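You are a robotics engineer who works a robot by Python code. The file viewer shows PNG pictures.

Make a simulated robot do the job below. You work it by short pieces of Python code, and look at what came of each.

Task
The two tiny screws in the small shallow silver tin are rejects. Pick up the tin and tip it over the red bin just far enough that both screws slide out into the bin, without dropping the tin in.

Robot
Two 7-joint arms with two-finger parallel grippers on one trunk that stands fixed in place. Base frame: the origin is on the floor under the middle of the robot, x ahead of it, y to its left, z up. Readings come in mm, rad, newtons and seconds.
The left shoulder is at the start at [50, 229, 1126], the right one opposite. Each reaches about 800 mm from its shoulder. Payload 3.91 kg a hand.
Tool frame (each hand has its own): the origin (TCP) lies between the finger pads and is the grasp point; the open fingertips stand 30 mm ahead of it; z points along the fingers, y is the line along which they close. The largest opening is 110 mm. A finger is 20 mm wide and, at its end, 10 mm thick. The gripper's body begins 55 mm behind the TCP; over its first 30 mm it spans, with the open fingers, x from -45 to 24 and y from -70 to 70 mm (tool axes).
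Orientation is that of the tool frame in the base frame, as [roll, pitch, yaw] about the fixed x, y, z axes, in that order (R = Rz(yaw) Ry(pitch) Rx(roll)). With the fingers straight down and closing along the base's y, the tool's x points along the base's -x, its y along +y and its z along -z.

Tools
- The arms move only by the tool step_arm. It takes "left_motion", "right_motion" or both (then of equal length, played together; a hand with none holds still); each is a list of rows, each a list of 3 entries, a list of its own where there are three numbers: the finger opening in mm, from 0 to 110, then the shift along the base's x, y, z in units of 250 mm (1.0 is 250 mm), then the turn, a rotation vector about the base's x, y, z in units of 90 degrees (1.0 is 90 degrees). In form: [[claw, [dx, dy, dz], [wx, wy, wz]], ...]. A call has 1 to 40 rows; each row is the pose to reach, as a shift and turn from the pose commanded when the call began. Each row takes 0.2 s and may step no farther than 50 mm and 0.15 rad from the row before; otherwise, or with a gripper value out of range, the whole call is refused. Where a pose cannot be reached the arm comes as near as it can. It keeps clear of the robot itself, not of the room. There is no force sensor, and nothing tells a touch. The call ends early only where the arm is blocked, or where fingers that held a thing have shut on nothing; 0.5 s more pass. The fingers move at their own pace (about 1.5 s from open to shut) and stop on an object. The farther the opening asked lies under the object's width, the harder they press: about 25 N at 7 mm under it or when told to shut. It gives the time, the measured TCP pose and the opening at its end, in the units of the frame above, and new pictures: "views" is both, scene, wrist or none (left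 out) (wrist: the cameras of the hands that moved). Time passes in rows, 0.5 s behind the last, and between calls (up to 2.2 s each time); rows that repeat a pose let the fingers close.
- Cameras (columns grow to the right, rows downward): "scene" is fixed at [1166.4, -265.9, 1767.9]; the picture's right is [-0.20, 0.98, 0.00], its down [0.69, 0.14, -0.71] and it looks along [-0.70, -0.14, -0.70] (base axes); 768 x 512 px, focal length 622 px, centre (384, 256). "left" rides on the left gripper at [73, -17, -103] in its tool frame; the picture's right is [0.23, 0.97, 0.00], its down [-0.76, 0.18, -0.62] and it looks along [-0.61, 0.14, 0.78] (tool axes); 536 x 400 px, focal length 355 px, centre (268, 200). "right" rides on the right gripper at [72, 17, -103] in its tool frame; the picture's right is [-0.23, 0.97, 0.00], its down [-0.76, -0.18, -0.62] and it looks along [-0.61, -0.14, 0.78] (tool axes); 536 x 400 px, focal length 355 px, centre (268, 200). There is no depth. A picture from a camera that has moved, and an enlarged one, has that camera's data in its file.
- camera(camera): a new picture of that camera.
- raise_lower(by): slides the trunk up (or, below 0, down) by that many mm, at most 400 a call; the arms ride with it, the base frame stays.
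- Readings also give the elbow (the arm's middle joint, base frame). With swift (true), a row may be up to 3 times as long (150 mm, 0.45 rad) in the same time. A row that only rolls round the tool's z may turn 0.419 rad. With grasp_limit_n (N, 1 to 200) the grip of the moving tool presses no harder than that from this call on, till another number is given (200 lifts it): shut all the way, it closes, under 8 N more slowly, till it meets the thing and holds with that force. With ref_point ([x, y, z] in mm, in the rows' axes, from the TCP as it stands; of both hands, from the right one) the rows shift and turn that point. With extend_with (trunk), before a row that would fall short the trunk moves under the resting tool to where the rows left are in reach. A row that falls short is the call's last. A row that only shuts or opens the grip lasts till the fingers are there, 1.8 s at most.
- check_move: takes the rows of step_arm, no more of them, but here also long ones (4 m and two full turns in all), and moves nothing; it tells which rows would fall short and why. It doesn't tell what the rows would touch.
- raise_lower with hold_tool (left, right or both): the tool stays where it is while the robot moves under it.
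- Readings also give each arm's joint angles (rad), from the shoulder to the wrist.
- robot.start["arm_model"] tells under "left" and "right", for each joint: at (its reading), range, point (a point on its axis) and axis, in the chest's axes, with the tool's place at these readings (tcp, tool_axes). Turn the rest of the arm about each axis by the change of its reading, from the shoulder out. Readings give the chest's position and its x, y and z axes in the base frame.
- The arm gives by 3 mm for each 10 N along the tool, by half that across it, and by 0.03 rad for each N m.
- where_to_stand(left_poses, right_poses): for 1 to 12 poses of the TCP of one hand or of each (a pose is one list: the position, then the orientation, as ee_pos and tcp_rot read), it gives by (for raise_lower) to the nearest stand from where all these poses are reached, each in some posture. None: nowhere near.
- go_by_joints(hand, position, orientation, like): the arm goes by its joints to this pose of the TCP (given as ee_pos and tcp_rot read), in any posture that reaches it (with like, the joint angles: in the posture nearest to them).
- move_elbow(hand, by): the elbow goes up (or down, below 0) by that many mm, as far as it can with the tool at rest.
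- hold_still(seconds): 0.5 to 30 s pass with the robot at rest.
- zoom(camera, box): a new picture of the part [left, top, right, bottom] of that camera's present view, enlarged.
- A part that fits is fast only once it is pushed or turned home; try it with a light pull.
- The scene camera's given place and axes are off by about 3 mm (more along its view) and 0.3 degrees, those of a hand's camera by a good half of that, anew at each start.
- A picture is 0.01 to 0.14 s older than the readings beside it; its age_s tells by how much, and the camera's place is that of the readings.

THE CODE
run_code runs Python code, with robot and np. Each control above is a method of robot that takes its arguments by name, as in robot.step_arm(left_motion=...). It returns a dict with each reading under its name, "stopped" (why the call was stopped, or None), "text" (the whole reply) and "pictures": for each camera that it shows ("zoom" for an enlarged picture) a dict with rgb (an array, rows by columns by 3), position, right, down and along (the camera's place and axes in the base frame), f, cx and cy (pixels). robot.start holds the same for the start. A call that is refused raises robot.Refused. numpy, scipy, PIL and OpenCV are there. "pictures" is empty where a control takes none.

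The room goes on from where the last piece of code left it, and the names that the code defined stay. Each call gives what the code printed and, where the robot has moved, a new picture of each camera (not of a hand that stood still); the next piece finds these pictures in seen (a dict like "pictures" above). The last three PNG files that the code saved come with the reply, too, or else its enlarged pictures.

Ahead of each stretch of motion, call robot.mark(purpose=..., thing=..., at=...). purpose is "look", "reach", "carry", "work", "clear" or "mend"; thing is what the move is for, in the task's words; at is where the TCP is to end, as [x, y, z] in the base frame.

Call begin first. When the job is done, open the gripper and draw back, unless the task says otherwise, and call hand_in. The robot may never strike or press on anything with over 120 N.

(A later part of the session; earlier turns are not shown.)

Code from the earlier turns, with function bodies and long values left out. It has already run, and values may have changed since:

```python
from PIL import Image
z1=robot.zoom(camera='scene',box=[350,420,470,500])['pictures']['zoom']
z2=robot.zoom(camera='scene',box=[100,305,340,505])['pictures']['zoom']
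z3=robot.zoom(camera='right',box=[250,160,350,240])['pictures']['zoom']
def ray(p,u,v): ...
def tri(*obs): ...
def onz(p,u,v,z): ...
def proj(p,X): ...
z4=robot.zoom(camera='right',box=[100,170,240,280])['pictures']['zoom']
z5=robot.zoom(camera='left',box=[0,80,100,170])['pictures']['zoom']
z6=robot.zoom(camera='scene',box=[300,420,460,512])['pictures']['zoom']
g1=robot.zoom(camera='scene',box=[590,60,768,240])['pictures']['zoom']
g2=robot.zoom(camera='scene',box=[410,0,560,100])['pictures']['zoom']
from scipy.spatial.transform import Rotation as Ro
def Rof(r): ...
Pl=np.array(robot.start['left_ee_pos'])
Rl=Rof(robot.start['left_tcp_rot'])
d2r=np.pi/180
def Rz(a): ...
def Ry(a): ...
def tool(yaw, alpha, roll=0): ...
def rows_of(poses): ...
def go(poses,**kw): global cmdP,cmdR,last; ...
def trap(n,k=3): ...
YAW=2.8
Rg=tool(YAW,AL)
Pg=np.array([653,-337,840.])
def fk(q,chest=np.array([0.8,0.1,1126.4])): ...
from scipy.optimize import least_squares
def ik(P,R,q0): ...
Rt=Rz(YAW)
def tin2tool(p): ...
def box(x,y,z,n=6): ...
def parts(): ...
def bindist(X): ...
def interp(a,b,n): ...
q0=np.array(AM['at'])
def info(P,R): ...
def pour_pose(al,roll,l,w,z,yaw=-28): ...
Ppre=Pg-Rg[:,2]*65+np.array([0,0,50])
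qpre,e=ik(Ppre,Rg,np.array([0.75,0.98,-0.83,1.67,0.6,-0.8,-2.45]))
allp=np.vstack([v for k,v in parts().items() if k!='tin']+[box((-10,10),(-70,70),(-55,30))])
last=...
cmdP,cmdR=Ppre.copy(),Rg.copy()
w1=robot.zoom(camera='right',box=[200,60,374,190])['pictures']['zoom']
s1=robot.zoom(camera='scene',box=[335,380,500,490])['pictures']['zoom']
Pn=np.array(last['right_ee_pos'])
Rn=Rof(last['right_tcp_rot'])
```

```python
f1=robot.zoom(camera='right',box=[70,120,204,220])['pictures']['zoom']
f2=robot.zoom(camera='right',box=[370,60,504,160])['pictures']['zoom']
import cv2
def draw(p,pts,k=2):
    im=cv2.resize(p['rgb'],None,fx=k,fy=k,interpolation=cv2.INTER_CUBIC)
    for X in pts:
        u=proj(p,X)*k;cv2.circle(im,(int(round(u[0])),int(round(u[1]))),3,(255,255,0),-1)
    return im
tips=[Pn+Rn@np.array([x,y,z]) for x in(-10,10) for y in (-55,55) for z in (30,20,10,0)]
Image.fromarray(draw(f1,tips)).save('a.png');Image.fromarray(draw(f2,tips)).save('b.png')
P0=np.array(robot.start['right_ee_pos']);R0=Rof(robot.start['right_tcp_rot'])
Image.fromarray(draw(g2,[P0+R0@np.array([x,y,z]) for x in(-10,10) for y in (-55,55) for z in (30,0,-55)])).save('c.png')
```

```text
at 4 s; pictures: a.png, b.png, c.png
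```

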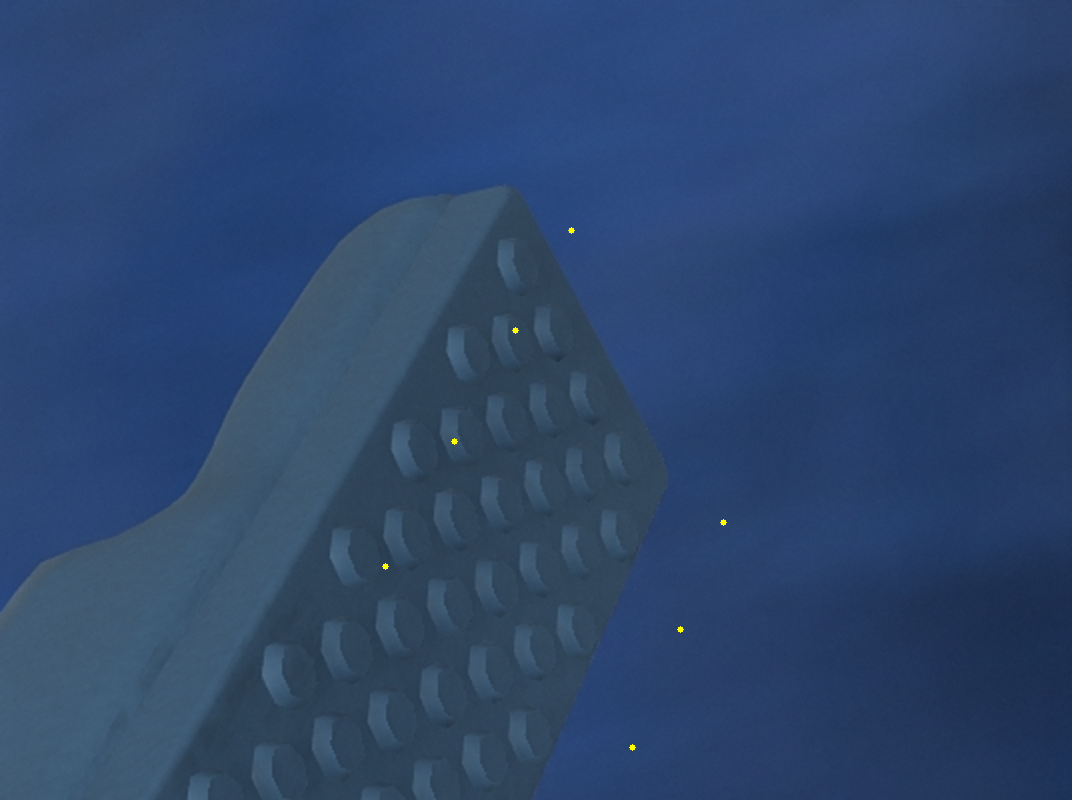

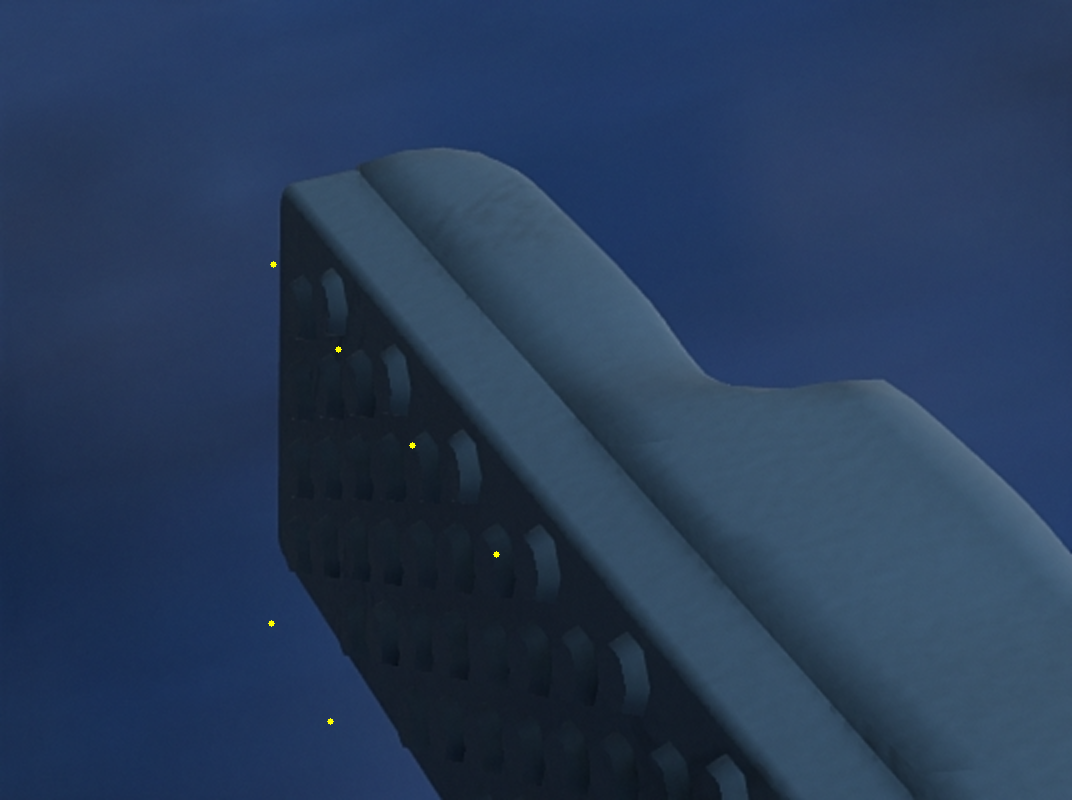

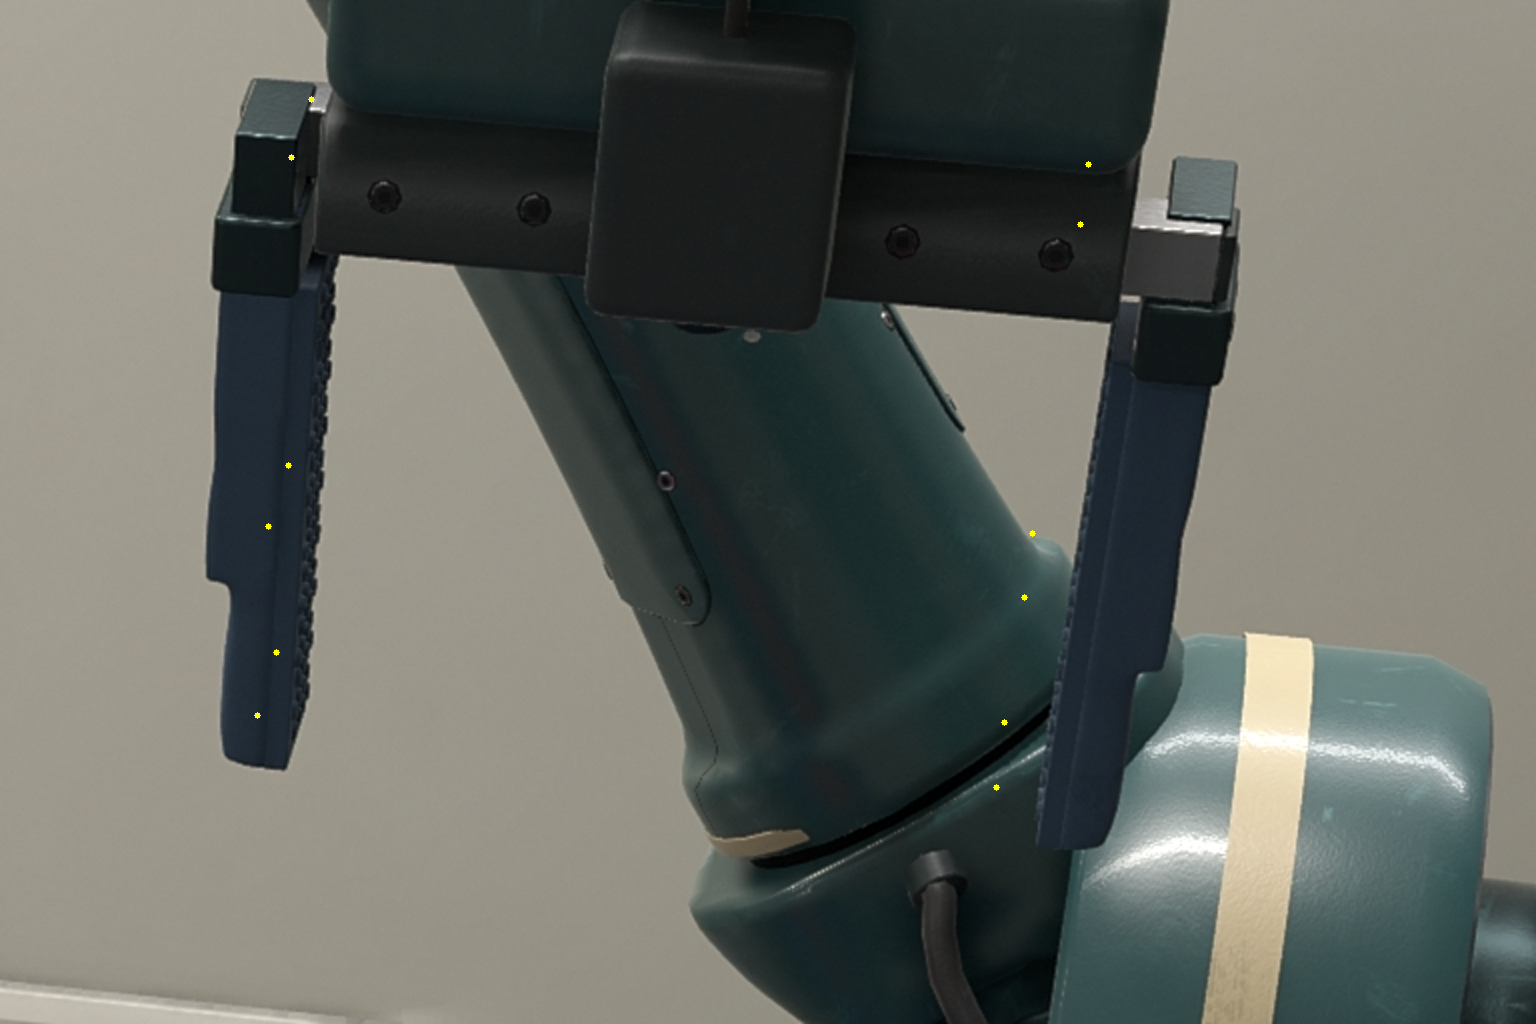

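```python
def corr(p,c):
    B=np.array([p['right'],p['down'],p['along']]).T
    B2=B@Ro.from_rotvec(c[3:]*d2r).as_matrix()
    q=dict(p);q['position']=p['position']+B@c[:3];q['right'],q['down'],q['along']=B2.T
    return q
Y=55.6
known=[('r',f1,Pn+Rn@[10,-Y,30],513/2,183/2),('r',f1,Pn+Rn@[-10,-Y,30],670/2,472/2),('r',f2,Pn+Rn@[10,Y,30],281/2,186/2),('r',f2,Pn+Rn@[-10,Y,30],279/2,548/2),
 ('s',g2,P0+R0@[-10,-Y,30],288/2,771/2),('s',g2,P0+R0@[-10,Y,30],1036/2,848/2),('s',s1,Pn+Rn@[10,Y,30],388/2,219/2),('s',s1,Pn+Rn@[10,-Y,30],1035/2,307/2),
 ('s',g1,Pl+Rl@[-10,-Y,30],391,433),('s',g1,Pl+Rl@[-10,Y,30],627,465)]
LL=robot.start['pictures']['left']
known+=[('l',LL,Pl+Rl@[10,-Y,30],131,90),('l',LL,Pl+Rl@[-10,-Y,30],132,134),('l',LL,Pl+Rl@[10,Y,30],403,150),('l',LL,Pl+Rl@[-10,Y,30],385,186)]
free=[[('s',z1,312,242),('r',z3,236,153),('l',z5,58,173),('r',w1,611/2,403/2)],
      [('s',z1,390,253),('r',z3,282,143),('l',z5,120,183),('r',w1,431/2,441/2)],
      [('s',z6,229,470),('r',z3,146,352)],[('s',z2,582,235),('r',z4,432,253)]]
X0=np.array([tri(*[o[1:] for o in f])[0] for f in free])
def res(x):
    C={'s':x[:6],'r':x[6:12],'l':x[12:18]};X=x[18:].reshape(-1,3);r=[]
    def e(k,p,Xi,u,v):
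        q=corr(p,C[k]);d=np.linalg.norm(Xi-q['position'])
        return (proj(q,Xi)-[u,v])/p['f']*d/(0.7 if k=='s' else 0.3+d*0.0015)
    for k,p,Xi,u,v in known: r+=list(e(k,p,Xi,u,v))
    for f,Xi in zip(free,X):
        for k,p,u,v in f: r+=list(e(k,p,Xi,u,v))
    sg=np.array([3,3,5,.3,.3,.3])
    return np.r_[r,x[:6]/sg,x[6:12]/sg/.6,x[12:18]/sg/.6]
s=least_squares(res,np.r_[np.zeros(18),X0.ravel()])
print(s.x[:18].reshape(3,6).round(2));print(s.x[18:].reshape(-1,3).round(1));print(s.fun.round(1))
print(np.sqrt(np.diag(np.linalg.inv(s.jac.T@s.jac)))[18:24].round(2))
CS,CR=s.x[:6],s.x[6:12]
a,b=corr(s1,CS),corr(w1,CR)
for n,(u,v),(u2,v2) in (('x-y-',(458,530),(920,545)),('x-y+',(880,582),(178,678)),('x+y+',(856,873),(137,215)),('x+y-',(414,813),(828,68))):
    print(n,tri((a,u/2,v/2),(b,u2/2,v2/2)))
print('floor mark',tri((b,324/2,310/2),(corr(z3,CR),316,170)))
print('bin bottom',tri((corr(z2,CS),594,347),(corr(z4,CR),450,113)))
```

```text
[[-2.32 -3.42  1.94  0.35 -0.14 -0.11]
 [ 1.69  2.1   2.87 -0.22 -0.12  0.1 ]
 [ 0.29  1.26  2.84  0.13 -0.25 -0.07]]
[[ 669.2 -348.3  828.2]
 [ 668.1 -328.3  828.3]
 [ 764.2 -409.5  839.5]
 [ 662.8 -510.8  944.5]]
[ 0.1 -0.8  0.5  0.4 -0.1 -0.3 -0.1  0.9 -0.2  1.  -0.2  0.5 -2.1 -1.2
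 -0.2 -0.5  0.6  0.6  0.7 -1.1  0.6 -0.1  0.1  1.8  0.7 -1.2 -1.1  0.
  0.3  0.2  0.1  0.3 -0.2 -0.3  0.1 -0.   0.5  0.2 -0.1  0.2 -0.5 -0.3
  0.1 -0.1  0.   0.  -0.   0.   0.4  0.2 -0.7  0.2 -0.8 -1.1  0.4  1.2
 -0.5 -0.4  0.9  1.2  1.  -1.2 -0.7  0.6  0.2  0.7  0.9  0.7 -1.4 -0.4]
[0.56 0.47 1.   0.56 0.47 0.98]
x-y- (array([ 643.1, -377.7,  838.5]), [0.5, 0.5])
x-y+ (array([ 639.4, -302.6,  842. ]), [0.6, 0.6])
x+y+ (array([ 693.8, -299.4,  841.6]), [0.6, 0.6])
x+y- (array([ 697.5, -375. ,  839.7]), [0.5, 0.5])
floor mark (array([ 689. , -316.5,  824.1]), [0.1, 0.1])
bin bottom (array([ 666.7, -514.6,  818.6]), [0.2, 0.2])
at 4 s; pictures: none, as the robot has not moved
```

```python
def rr(w,l,r,z,n=5):
    pts=[]
    for k,(sx,sy) in enumerate(((1,1),(-1,1),(-1,-1),(1,-1))):
        for t in np.linspace(0,90,n)+90*k:
            pts.append([sx*(w/2-r)+r*np.cos(t*d2r),sy*(l/2-r)+r*np.sin(t*d2r),z])
    return np.array(pts)
for nm,pp in (('far',((200,185),(750,55))),('near',((240,692),(880,567))),('left',((118,270),(154,630))),('right',((856,120),(931,480)))):
    A=[onz(b,u/2,v/2,840.5) for u,v in pp];d=A[1]-A[0];print(nm,A,np.degrees(np.arctan2(d[1],d[0])).round(1))
tc=np.array([668.5,-338.6,0]);
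M=np.vstack([rr(60,80,7,841),rr(59,79,7,823.5),rr(54,74,4,820.5)])@Rz(2.8).T+tc
Image.fromarray(draw(b,M)).save('a.png');Image.fromarray(draw(corr(z1,CS),M)).save('b.png')
```

```text
far [array([ 696.9, -307. ,  840.5]), array([ 700.3, -367.6,  840.5])] -86.8
near [array([ 637.3, -308. ,  840.5]), array([ 640.5, -373. ,  840.5])] -87.2
left [array([ 688.3, -297.2,  840.5]), array([ 645.5, -299.3,  840.5])] -177.2
right [array([ 690.3, -377.4,  840.5]), array([ 648.8, -379.1,  840.5])] -177.7
at 4 s; pictures: a.png, b.png
```

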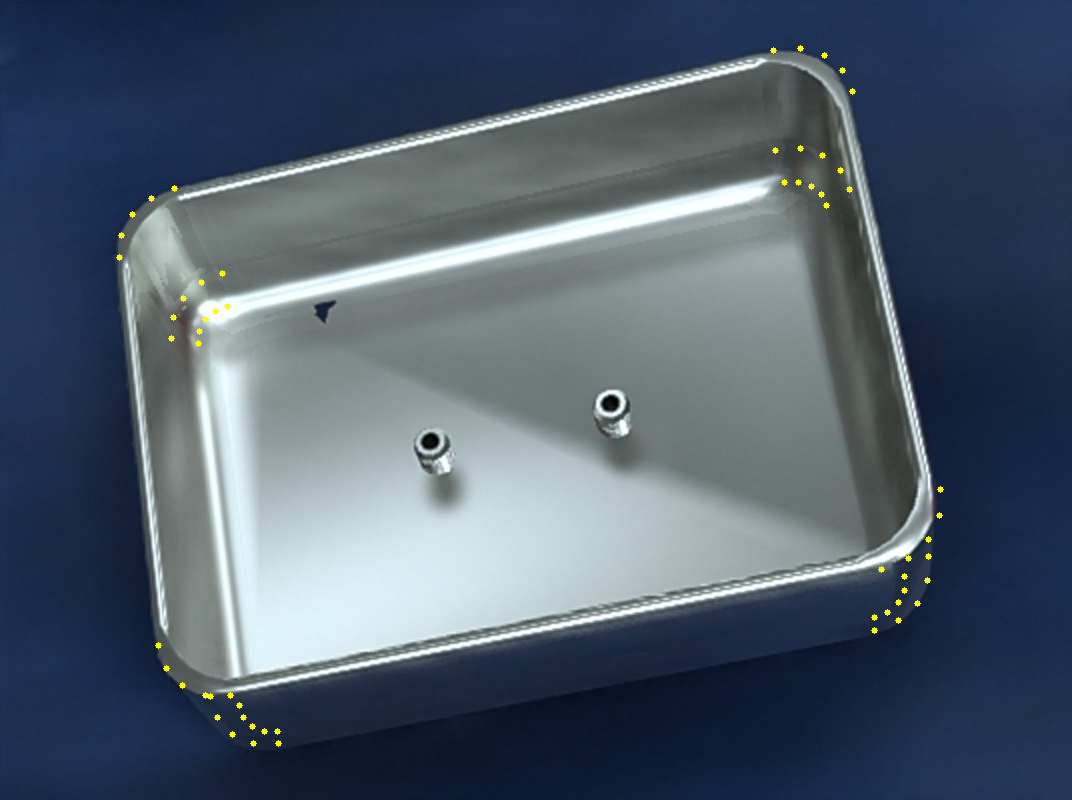

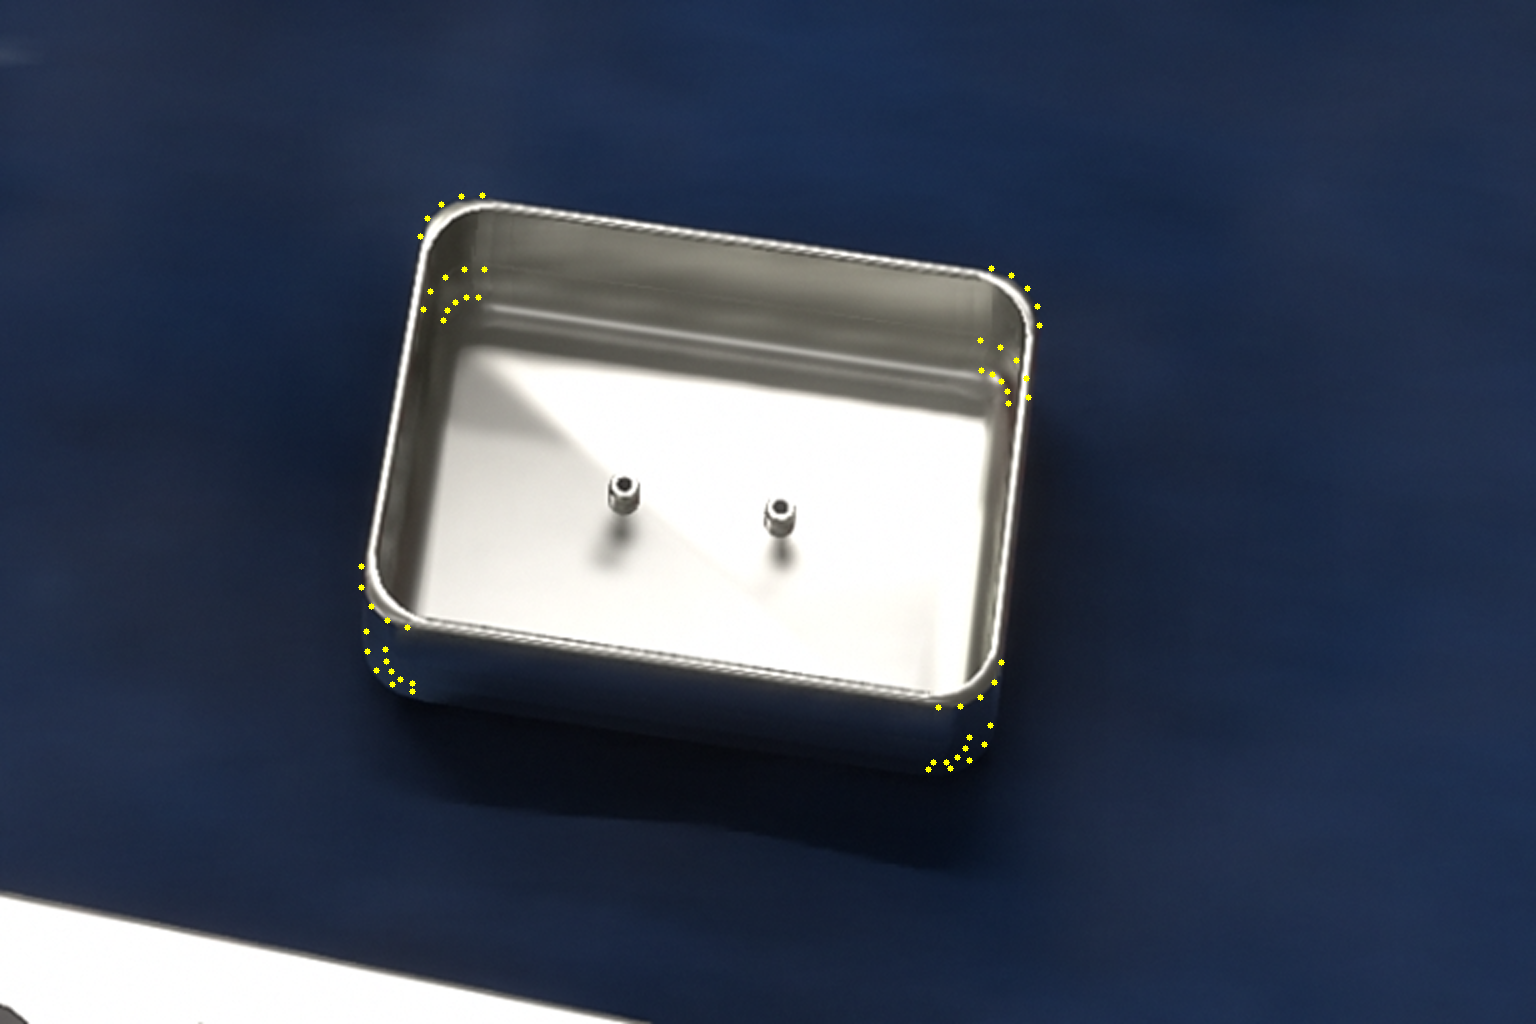

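```python
ZT=819.;ZB=944.5
tinC=np.array([668.6,-338.4,ZT])
Pg=tinC+Rt@np.array([-19.5,0,29.5]);print(Pg)
zc=corr(z2,CS)
binc=np.array([onz(zc,u,v,ZB) for u,v in ((584,235),(388,405),(161,170),(353,39))])
bc=binc.mean(0);ax_l=(binc[0]+binc[1]-binc[2]-binc[3]);L=np.linalg.norm(ax_l)/2;ax_l/=2*L
ax_w=np.array([ax_l[1],-ax_l[0],0]);W=((binc[1]+binc[2]-binc[0]-binc[3])@ax_w)/2
print(binc,bc,L,W)
down=[(110-14*min(1,s*1.5),cmdP+(Pg-cmdP)*s,Rg) for s in (0.12,0.32,0.54,0.73,0.87,0.96,1.0)]
seq=[(60,)+pour_pose(al,roll,l,w,z+10.5) for al,roll,l,w,z in [(55,0,-5,20,980),(55,30,0,16,952),(57,60,8,10,935),(60,90,16,6,929),(65,110,22,4,930),(70,125,25,4,933),(75,135,25,4,938),(82,145,25,4,944)]]
chk=robot.check_move(right_motion=rows_of(down+[(60,Pg+[0,-10,80],Rg),(60,Pg+[0,-60,150],tool(-5,55))]+seq))['text'];print(chk)
if 'every row' in chk:
    robot.mark(purpose='reach',thing='small shallow silver tin',at=Pg.tolist())
    go(down+[(68,Pg,Rg)],grasp_limit_n=18)
    robot.zoom(camera='scene',box=[335,380,500,490])
```

```text
[ 649.12328032 -339.35257051  848.5       ]
[[ 662.5 -509.9  944.5]
 [ 789.9 -582.9  944.5]
 [ 671.5 -782.8  944.5]
 [ 547.2 -708.5  944.5]] [ 667.775 -646.025  944.5  ] 230.98589783794162 145.81675901110995
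rows 17 max step 205.5 0.526
every row is in reach
rows 8 max step 20.4 0
time: 7.4
left_ee_pos: [416.8, -3.5, 1229.5]
left_tcp_rot: [3.141, 0.001, -3.14]
left_grip_width: 109.8
left_joint angles: [2.089, 0.117, -1.319, 1.213, -1.154, 2.011, -1.881]
left_elbow: [319.5, 245.6, 1283.0]
right_ee_pos: [649.2, -340.3, 848.6]
right_tcp_rot: [-3.141, -0.958, 0.052]
right_grip_width: 79.6
right_joint angles: [0.791, 0.846, -0.904, 1.419, 0.599, -0.658, -2.529]
right_elbow: [214.0, -452.8, 980.1]
right joints allow a turn about the tool's z of: [5.411, -2.094]
trunk travel left (down, up): [-346.0, 157.0]
chest position: [1.0, -0.5, 1124.2]
chest axes: [[1.0, 0.0, 0.0], [0.0, 1.0, 0.0], [0.0, 0.0, 1.0]]
at 7 s; pictures: scene, right, 022_zoom.png
```

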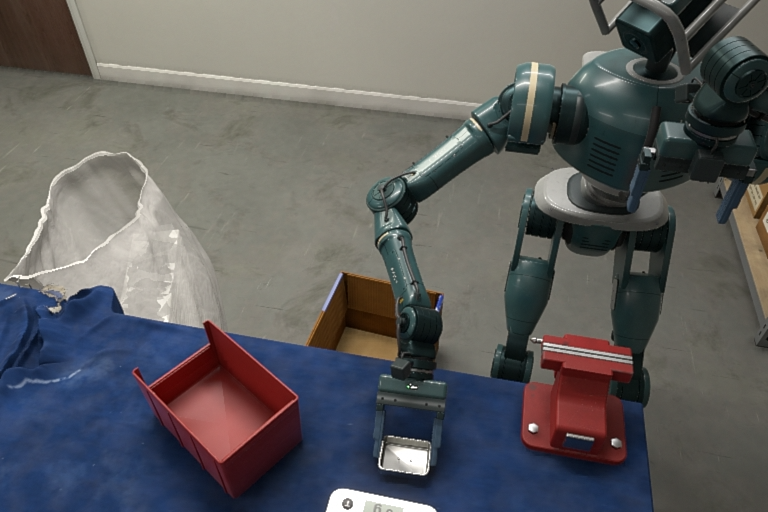

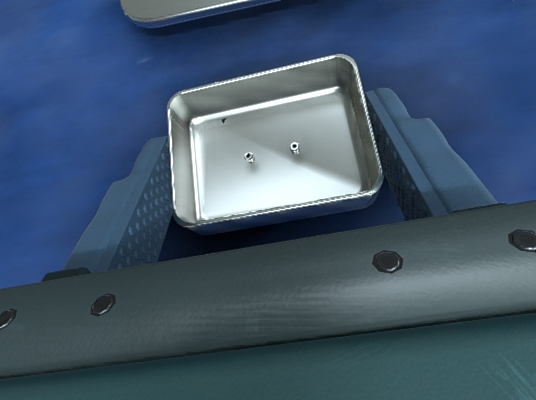

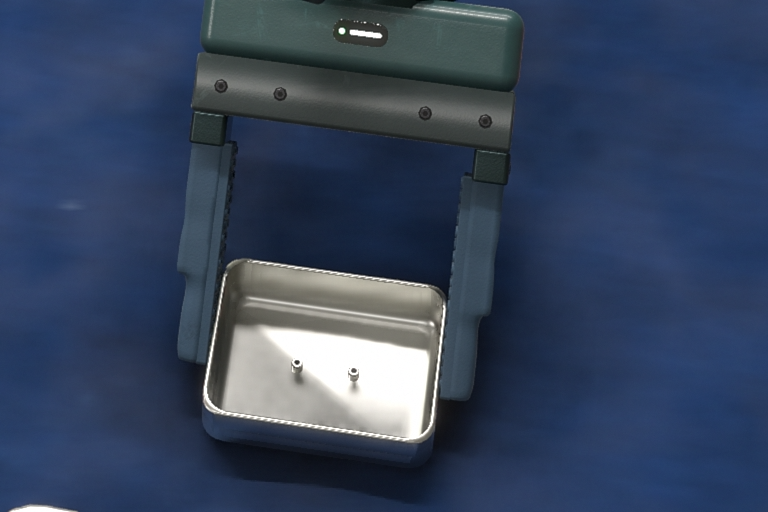

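```python
G=68
Pc,Rc=seq[0][1],seq[0][2]
def bez(pts,s):
    pts=[np.array(p,float) for p in pts]
    while len(pts)>1: pts=[p+(q-p)*s for p,q in zip(pts[:-1],pts[1:])]
    return pts[0]
def sm(t): t=np.clip(t,0,1);return t*t*(3-2*t)
ctrl=[Pg,Pg+[0,0,150],Pc+[0,190,8],Pc]
carry=[(G,bez(ctrl,s),tool(YAW+(-28-YAW)*sm((s-0.1)/0.9),55)) for s in trap(17,4)]
for g,P,R in carry[5:]: print(info(P,R))
assert min(bindist(P+v@R.T) for g,P,R in carry for v in parts().values())>20
chk=robot.check_move(right_motion=rows_of(carry+seq[1:]))['text'];print(chk)
assert 'every row' in chk
robot.mark(purpose='carry',thing='small shallow silver tin',at=Pc.tolist())
go(carry)
```

```text
tilt 0 dir -92 lip(l,w,z) 227 -98 943 {'fing': 93, 'body': 106, 'bump': 149, 'cam': 153, 'wrist': 168, 'tin': 107}[ 651. -362.  950.]
tilt 0 dir -92 lip(l,w,z) 212 -91 958 {'fing': 79, 'body': 107, 'bump': 143, 'cam': 157, 'wrist': 171, 'tin': 93}[ 652. -375.  966.]
tilt 0 dir -92 lip(l,w,z) 195 -83 970 {'fing': 63, 'body': 107, 'bump': 136, 'cam': 158, 'wrist': 172, 'tin': 76}[ 653. -391.  978.]
tilt 0 dir -91 lip(l,w,z) 175 -73 979 {'fing': 45, 'body': 107, 'bump': 127, 'cam': 158, 'wrist': 172, 'tin': 56}[ 654. -411.  987.]
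tilt 0 dir -88 lip(l,w,z) 152 -62 986 {'fing': 30, 'body': 104, 'bump': 117, 'cam': 157, 'wrist': 168, 'tin': 36}[ 655. -434.  993.]
tilt 0 dir -92 lip(l,w,z) 126 -50 990 {'fing': 27, 'body': 99, 'bump': 107, 'cam': 156, 'wrist': 163, 'tin': 24}[ 656. -461.  997.]
tilt 0 dir -92 lip(l,w,z) 97 -36 992 {'fing': 31, 'body': 92, 'bump': 96, 'cam': 153, 'wrist': 153, 'tin': 26}[ 657. -491. 1000.]
tilt 0 dir -91 lip(l,w,z) 66 -19 993 {'fing': 39, 'body': 83, 'bump': 83, 'cam': 149, 'wrist': 141, 'tin': 26}[ 658. -525. 1000.]
tilt 0 dir -92 lip(l,w,z) 39 -5 992 {'fing': 30, 'body': 75, 'bump': 71, 'cam': 146, 'wrist': 130, 'tin': 26}[ 658. -555. 1000.]
tilt 0 dir -92 lip(l,w,z) 17 7 991 {'fing': 30, 'body': 69, 'bump': 63, 'cam': 144, 'wrist': 121, 'tin': 31}[ 658. -579.  999.]
tilt 0 dir -92 lip(l,w,z) 3 16 991 {'fing': 36, 'body': 65, 'bump': 57, 'cam': 144, 'wrist': 115, 'tin': 37}[ 658. -596.  998.]
tilt 0 dir -92 lip(l,w,z) -5 20 990 {'fing': 41, 'body': 64, 'bump': 55, 'cam': 143, 'wrist': 112, 'tin': 40}[ 658. -605.  998.]
rows 24 max step 34.0 0.526
every row is in reach
rows 17 max step 34.0 0.069
time: 11.3
left_ee_pos: [416.8, -3.4, 1229.6]
left_tcp_rot: [3.141, 0.001, -3.14]
left_grip_width: 109.8
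left_joint angles: [2.089, 0.117, -1.319, 1.213, -1.154, 2.011, -1.881]
left_elbow: [319.5, 245.6, 1283.0]
right_ee_pos: [656.0, -604.5, 997.4]
right_tcp_rot: [3.14, -0.958, -0.484]
right_grip_width: 79.6
right_joint angles: [1.141, 0.958, -0.791, 0.962, 0.747, -0.869, -2.686]
right_elbow: [229.5, -475.8, 1061.4]
right joints allow a turn about the tool's z of: [6.283, -0.349]
trunk travel left (down, up): [-346.0, 157.0]
chest position: [1.0, -0.5, 1124.2]
chest axes: [[1.0, 0.0, 0.0], [0.0, 1.0, 0.0], [0.0, 0.0, 1.0]]
at 11 s; pictures: scene, right
```

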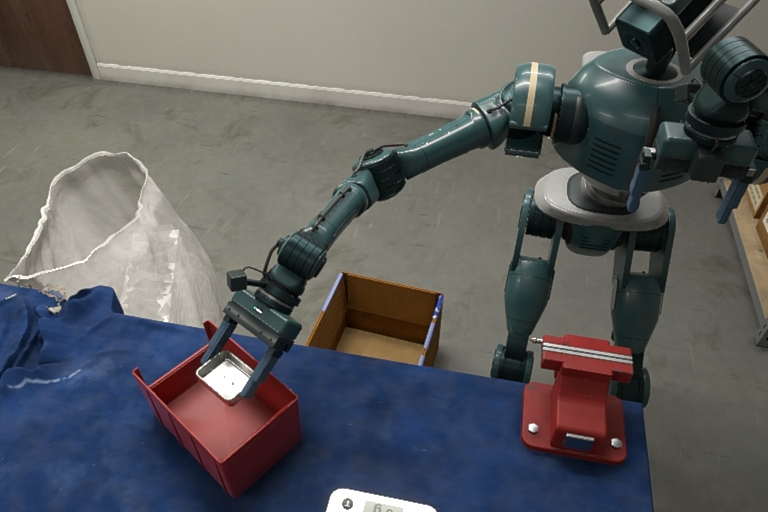

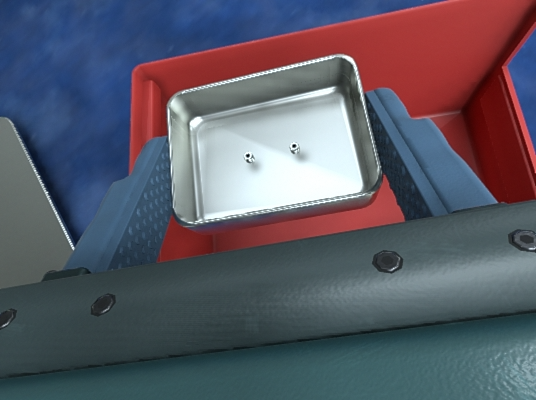

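```python
cc=tri((zc,388,405),(corr(seen['right'],CR),134,68));print(cc,binc[1])
assert np.linalg.norm(cc[0]-binc[1])<7
from scipy.interpolate import PchipInterpolator
K=np.array([(55,0,-5,20,980),(55,30,0,16,952),(57,60,8,10,936),(60,90,16,7,929),(65,110,22,5,930),(70,125,25,5,933),(75,135,25,5,938),(82,145,25,5,944)],float)
KI=PchipInterpolator(K[:,1],K)
def pp(roll):
    al,_,l,w,z=KI(roll);return (G,)+pour_pose(al,roll,l,w,z+10.5)
tip=[pp(100*s) for s in trap(20,2)]
for g,P,R in tip[1::3]: print(info(P,R))
assert min(bindist(P+v@R.T) for g,P,R in tip for v in parts().values())>12
robot.mark(purpose='work',thing='small shallow silver tin',at=tip[-1][1].tolist())
go(tip)
robot.zoom(camera='right',box=[150,40,420,240]);robot.zoom(camera='scene',box=[100,290,340,500]);
```

```text
(array([ 789.2, -583.5,  943. ]), [0.0, 0.0]) [ 789.9 -582.9  944.5]
tilt 5 dir 2 lip(l,w,z) -4 19 984 {'fing': 39, 'body': 56, 'bump': 51, 'cam': 137, 'wrist': 108, 'tin': 39}[ 661. -603.  995.]
tilt 18 dir 6 lip(l,w,z) -2 17 968 {'fing': 37, 'body': 40, 'bump': 43, 'cam': 118, 'wrist': 99, 'tin': 33}[ 668. -600.  989.]
tilt 32 dir 11 lip(l,w,z) 2 14 957 {'fing': 25, 'body': 34, 'bump': 40, 'cam': 102, 'wrist': 95, 'tin': 33}[ 674. -599.  987.]
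tilt 45 dir 15 lip(l,w,z) 7 11 948 {'fing': 18, 'body': 31, 'bump': 41, 'cam': 86, 'wrist': 92, 'tin': 34}[ 676. -599.  988.]
tilt 59 dir 19 lip(l,w,z) 11 9 943 {'fing': 17, 'body': 29, 'bump': 48, 'cam': 74, 'wrist': 92, 'tin': 36}[ 677. -603.  991.]
tilt 72 dir 25 lip(l,w,z) 16 7 940 {'fing': 19, 'body': 27, 'bump': 59, 'cam': 64, 'wrist': 92, 'tin': 40}[ 676. -608.  994.]
tilt 82 dir 28 lip(l,w,z) 19 6 940 {'fing': 19, 'body': 26, 'bump': 64, 'cam': 56, 'wrist': 89, 'tin': 43}[ 672. -611.  996.]
rows 20 max step 3.8 0.098
time: 15.6
left_ee_pos: [416.9, -3.5, 1229.5]
left_tcp_rot: [3.141, 0.001, -3.14]
left_grip_width: 109.8
left_joint angles: [2.089, 0.117, -1.319, 1.213, -1.154, 2.012, -1.881]
left_elbow: [319.5, 245.6, 1283.0]
right_ee_pos: [672.7, -611.1, 994.7]
right_tcp_rot: [-2.06, 0.15, -2.14]
right_grip_width: 79.6
right_joint angles: [0.972, 0.796, -0.349, 0.927, 0.459, -0.798, -1.075]
right_elbow: [242.6, -445.6, 1015.9]
right joints allow a turn about the tool's z of: [6.109, -2.269]
trunk travel left (down, up): [-346.0, 157.0]
chest position: [1.1, -0.5, 1124.2]
chest axes: [[1.0, 0.0, -0.0001], [0.0, 1.0, 0.0], [0.0001, 0.0, 1.0]]
at 16 s; pictures: scene, right, 028_zoom.png, 029_zoom.png
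```

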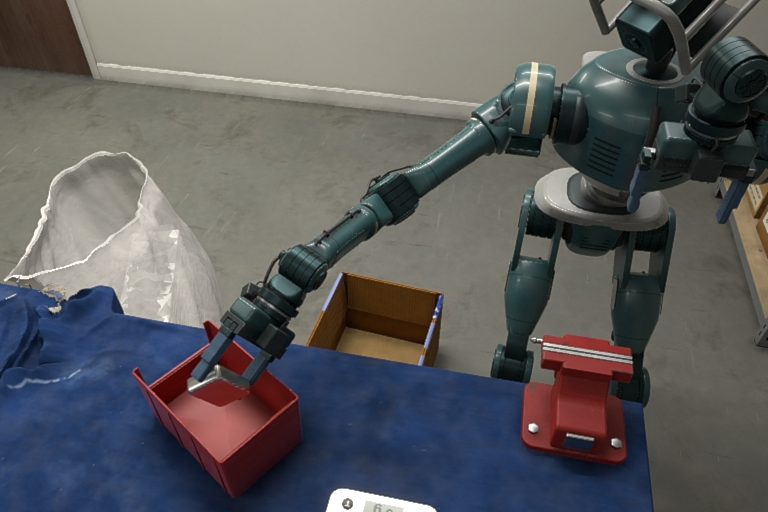

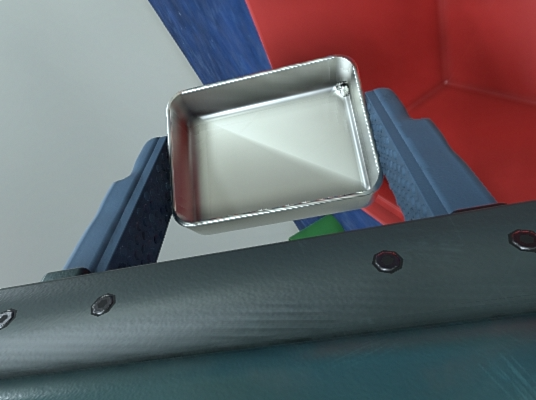

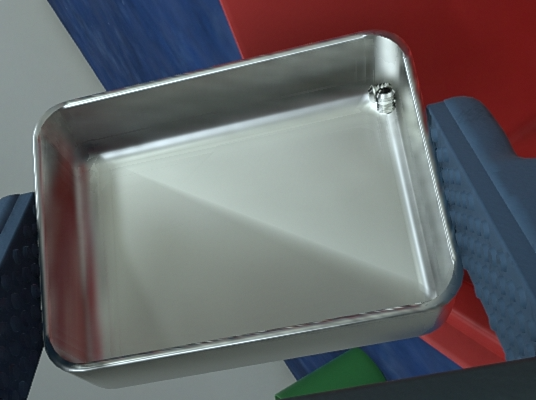

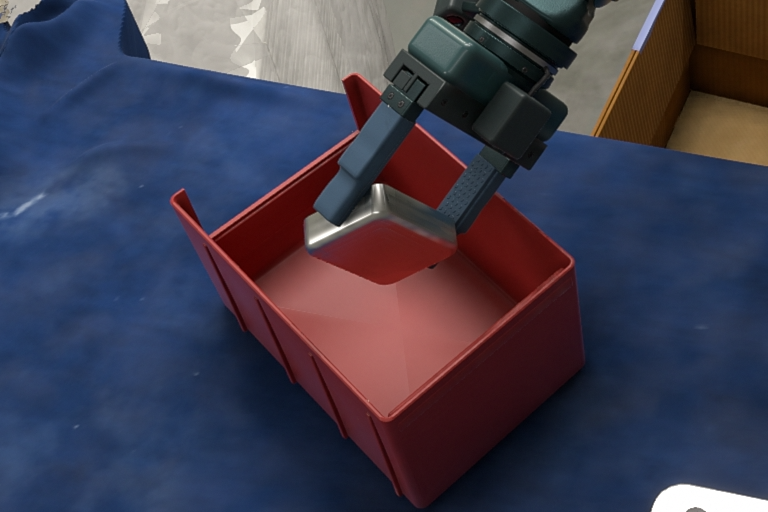

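```python
robot.zoom(camera='right',box=[300,50,390,118])
tip=[pp(100+25*s) for s in trap(7,1)]
print(info(*tip[-1][1:]))
robot.mark(purpose='work',thing='small shallow silver tin',at=tip[-1][1].tolist())
go(tip)
robot.zoom(camera='right',box=[300,50,390,118]);robot.zoom(camera='scene',box=[150,360,300,470]);
```

```text
tilt 104 dir 37 lip(l,w,z) 25 5 944 {'fing': 19, 'body': 25, 'bump': 71, 'cam': 52, 'wrist': 85, 'tin': 50}[ 660. -619.  999.]
rows 7 max step 2.9 0.077
time: 17.2
left_ee_pos: [416.9, -3.6, 1229.5]
left_tcp_rot: [3.141, 0.001, -3.14]
left_grip_width: 109.8
left_joint angles: [2.089, 0.117, -1.319, 1.213, -1.154, 2.012, -1.881]
left_elbow: [319.5, 245.6, 1283.0]
right_ee_pos: [660.3, -620.0, 997.3]
right_tcp_rot: [-1.99, 0.568, -2.295]
right_grip_width: 79.6
right_joint angles: [0.817, 0.77, -0.147, 1.035, 0.349, -0.695, -0.651]
right_elbow: [228.9, -445.2, 982.7]
right joints allow a turn about the tool's z of: [6.283, -3.84]
trunk travel left (down, up): [-346.0, 157.0]
chest position: [1.1, -0.6, 1124.2]
chest axes: [[1.0, 0.0, -0.0001], [0.0, 1.0, 0.0001], [0.0001, -0.0001, 1.0]]
at 17 s; pictures: scene, right, 031_zoom.png, 033_zoom.png, 034_zoom.png
```

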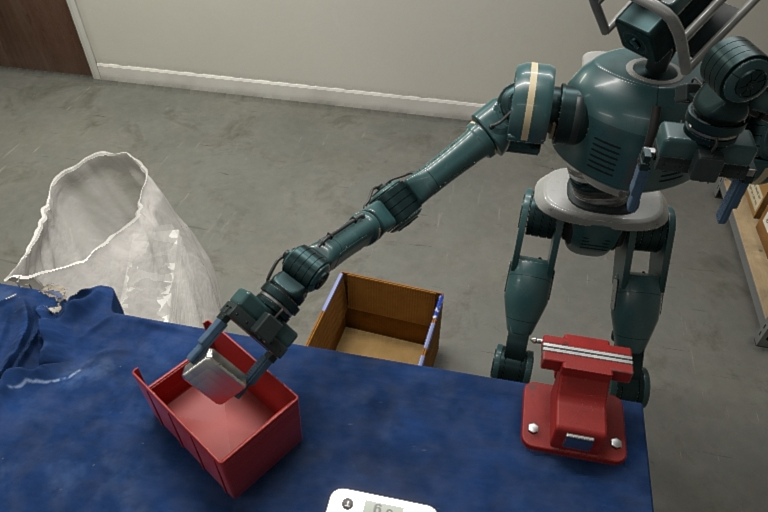

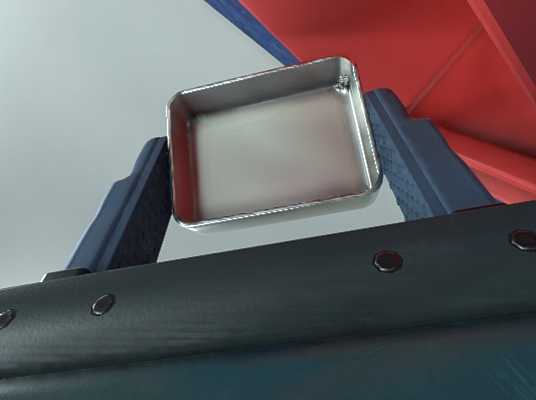

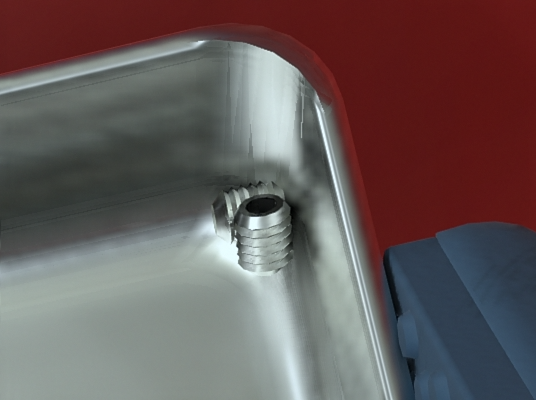

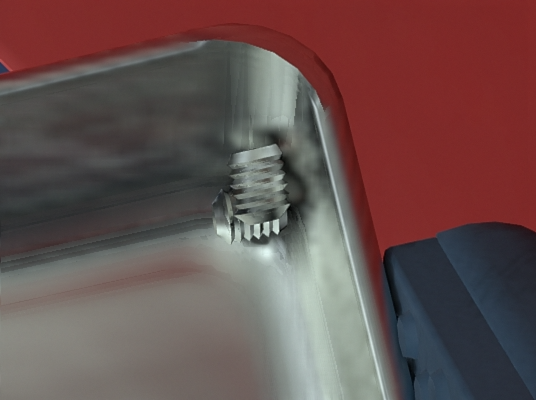

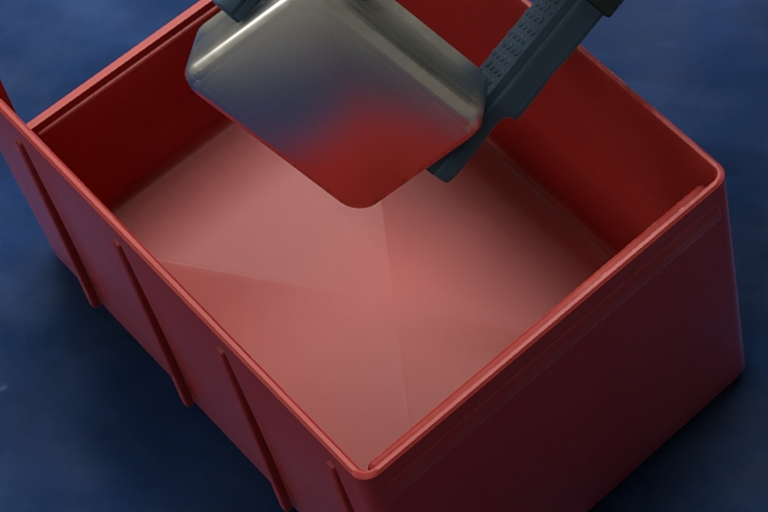

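```python
tip=[pp(125+12*s) for s in trap(5,1)]
print(info(*tip[-1][1:]))
robot.mark(purpose='work',thing='small shallow silver tin',at=tip[-1][1].tolist())
go(tip)
robot.zoom(camera='right',box=[300,50,390,118]);robot.zoom(camera='scene',box=[150,360,300,470]);
```

```text
tilt 116 dir 42 lip(l,w,z) 25 5 950 {'fing': 21, 'body': 24, 'bump': 73, 'cam': 50, 'wrist': 83, 'tin': 53}[ 650. -624. 1000.]
rows 5 max step 2.8 0.06
time: 18.5
left_ee_pos: [416.9, -3.5, 1229.5]
left_tcp_rot: [3.141, 0.001, -3.14]
left_grip_width: 109.8
left_joint angles: [2.089, 0.117, -1.319, 1.213, -1.154, 2.012, -1.881]
left_elbow: [319.5, 245.6, 1283.0]
right_ee_pos: [650.3, -624.1, 1001.5]
right_tcp_rot: [-1.915, 0.787, -2.307]
right_grip_width: 79.6
right_joint angles: [0.714, 0.737, -0.01, 1.101, 0.279, -0.595, -0.468]
right_elbow: [214.5, -438.6, 961.4]
right joints allow a turn about the tool's z of: [6.109, -4.363]
trunk travel left (down, up): [-346.0, 157.0]
chest position: [1.0, -0.6, 1124.2]
chest axes: [[1.0, 0.0, 0.0], [0.0, 1.0, 0.0001], [0.0, -0.0001, 1.0]]
at 19 s; pictures: scene, right, 037_zoom.png, 038_zoom.png
```

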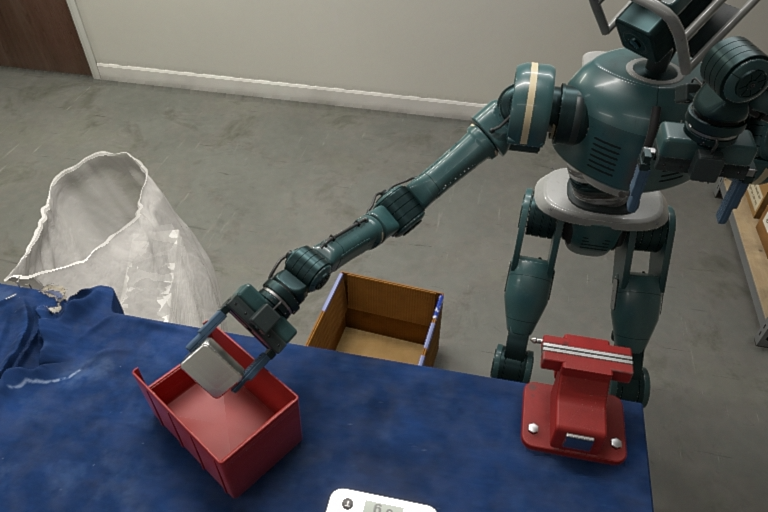

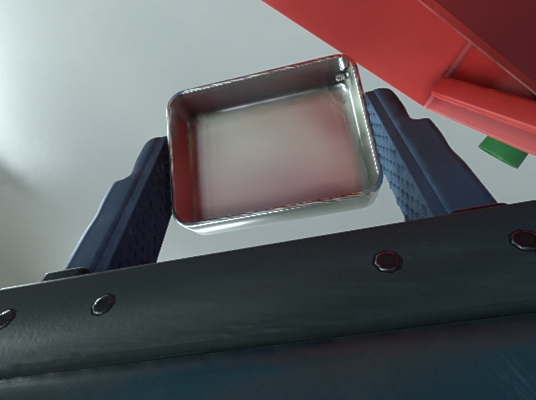

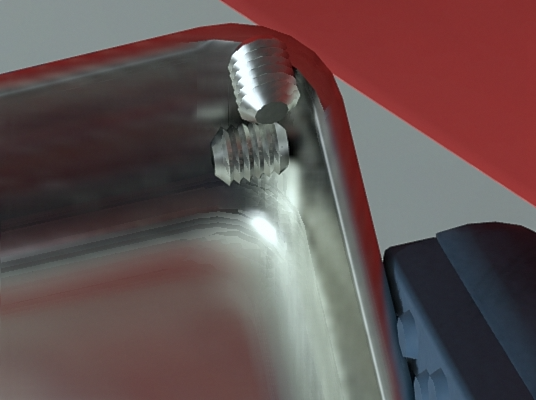

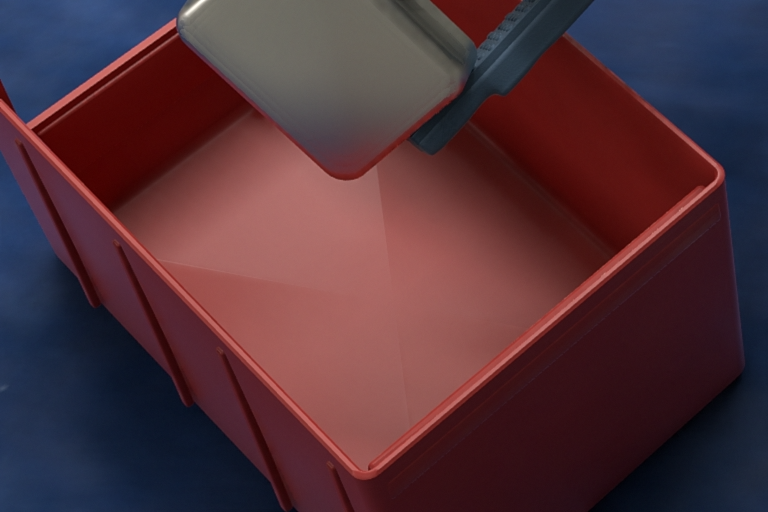

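```python
tip=[pp(137+8*s) for s in trap(4,1)]
print(info(*tip[-1][1:]))
robot.mark(purpose='work',thing='small shallow silver tin',at=tip[-1][1].tolist())
go(tip)
robot.zoom(camera='right',box=[300,50,390,118]);robot.zoom(camera='scene',box=[150,360,300,470]);
```

```text
tilt 126 dir 46 lip(l,w,z) 25 5 955 {'fing': 21, 'body': 23, 'bump': 72, 'cam': 49, 'wrist': 82, 'tin': 54}[ 643. -626.  999.]
rows 4 max step 2.6 0.058
time: 19.8
left_ee_pos: [416.9, -3.5, 1229.5]
left_tcp_rot: [3.141, 0.001, -3.14]
left_grip_width: 109.8
left_joint angles: [2.089, 0.117, -1.319, 1.213, -1.154, 2.012, -1.881]
left_elbow: [319.5, 245.6, 1283.0]
right_ee_pos: [643.6, -625.8, 998.0]
right_tcp_rot: [-1.811, 0.948, -2.256]
right_grip_width: 79.6
right_joint angles: [0.646, 0.681, 0.101, 1.129, 0.223, -0.483, -0.361]
right_elbow: [211.3, -425.3, 945.9]
right joints allow a turn about the tool's z of: [6.109, -4.712]
trunk travel left (down, up): [-346.0, 157.0]
chest position: [1.0, -0.5, 1124.2]
chest axes: [[1.0, 0.0, 0.0], [0.0, 1.0, 0.0], [0.0, 0.0, 1.0]]
at 20 s; pictures: scene, right, 041_zoom.png, 042_zoom.png
```

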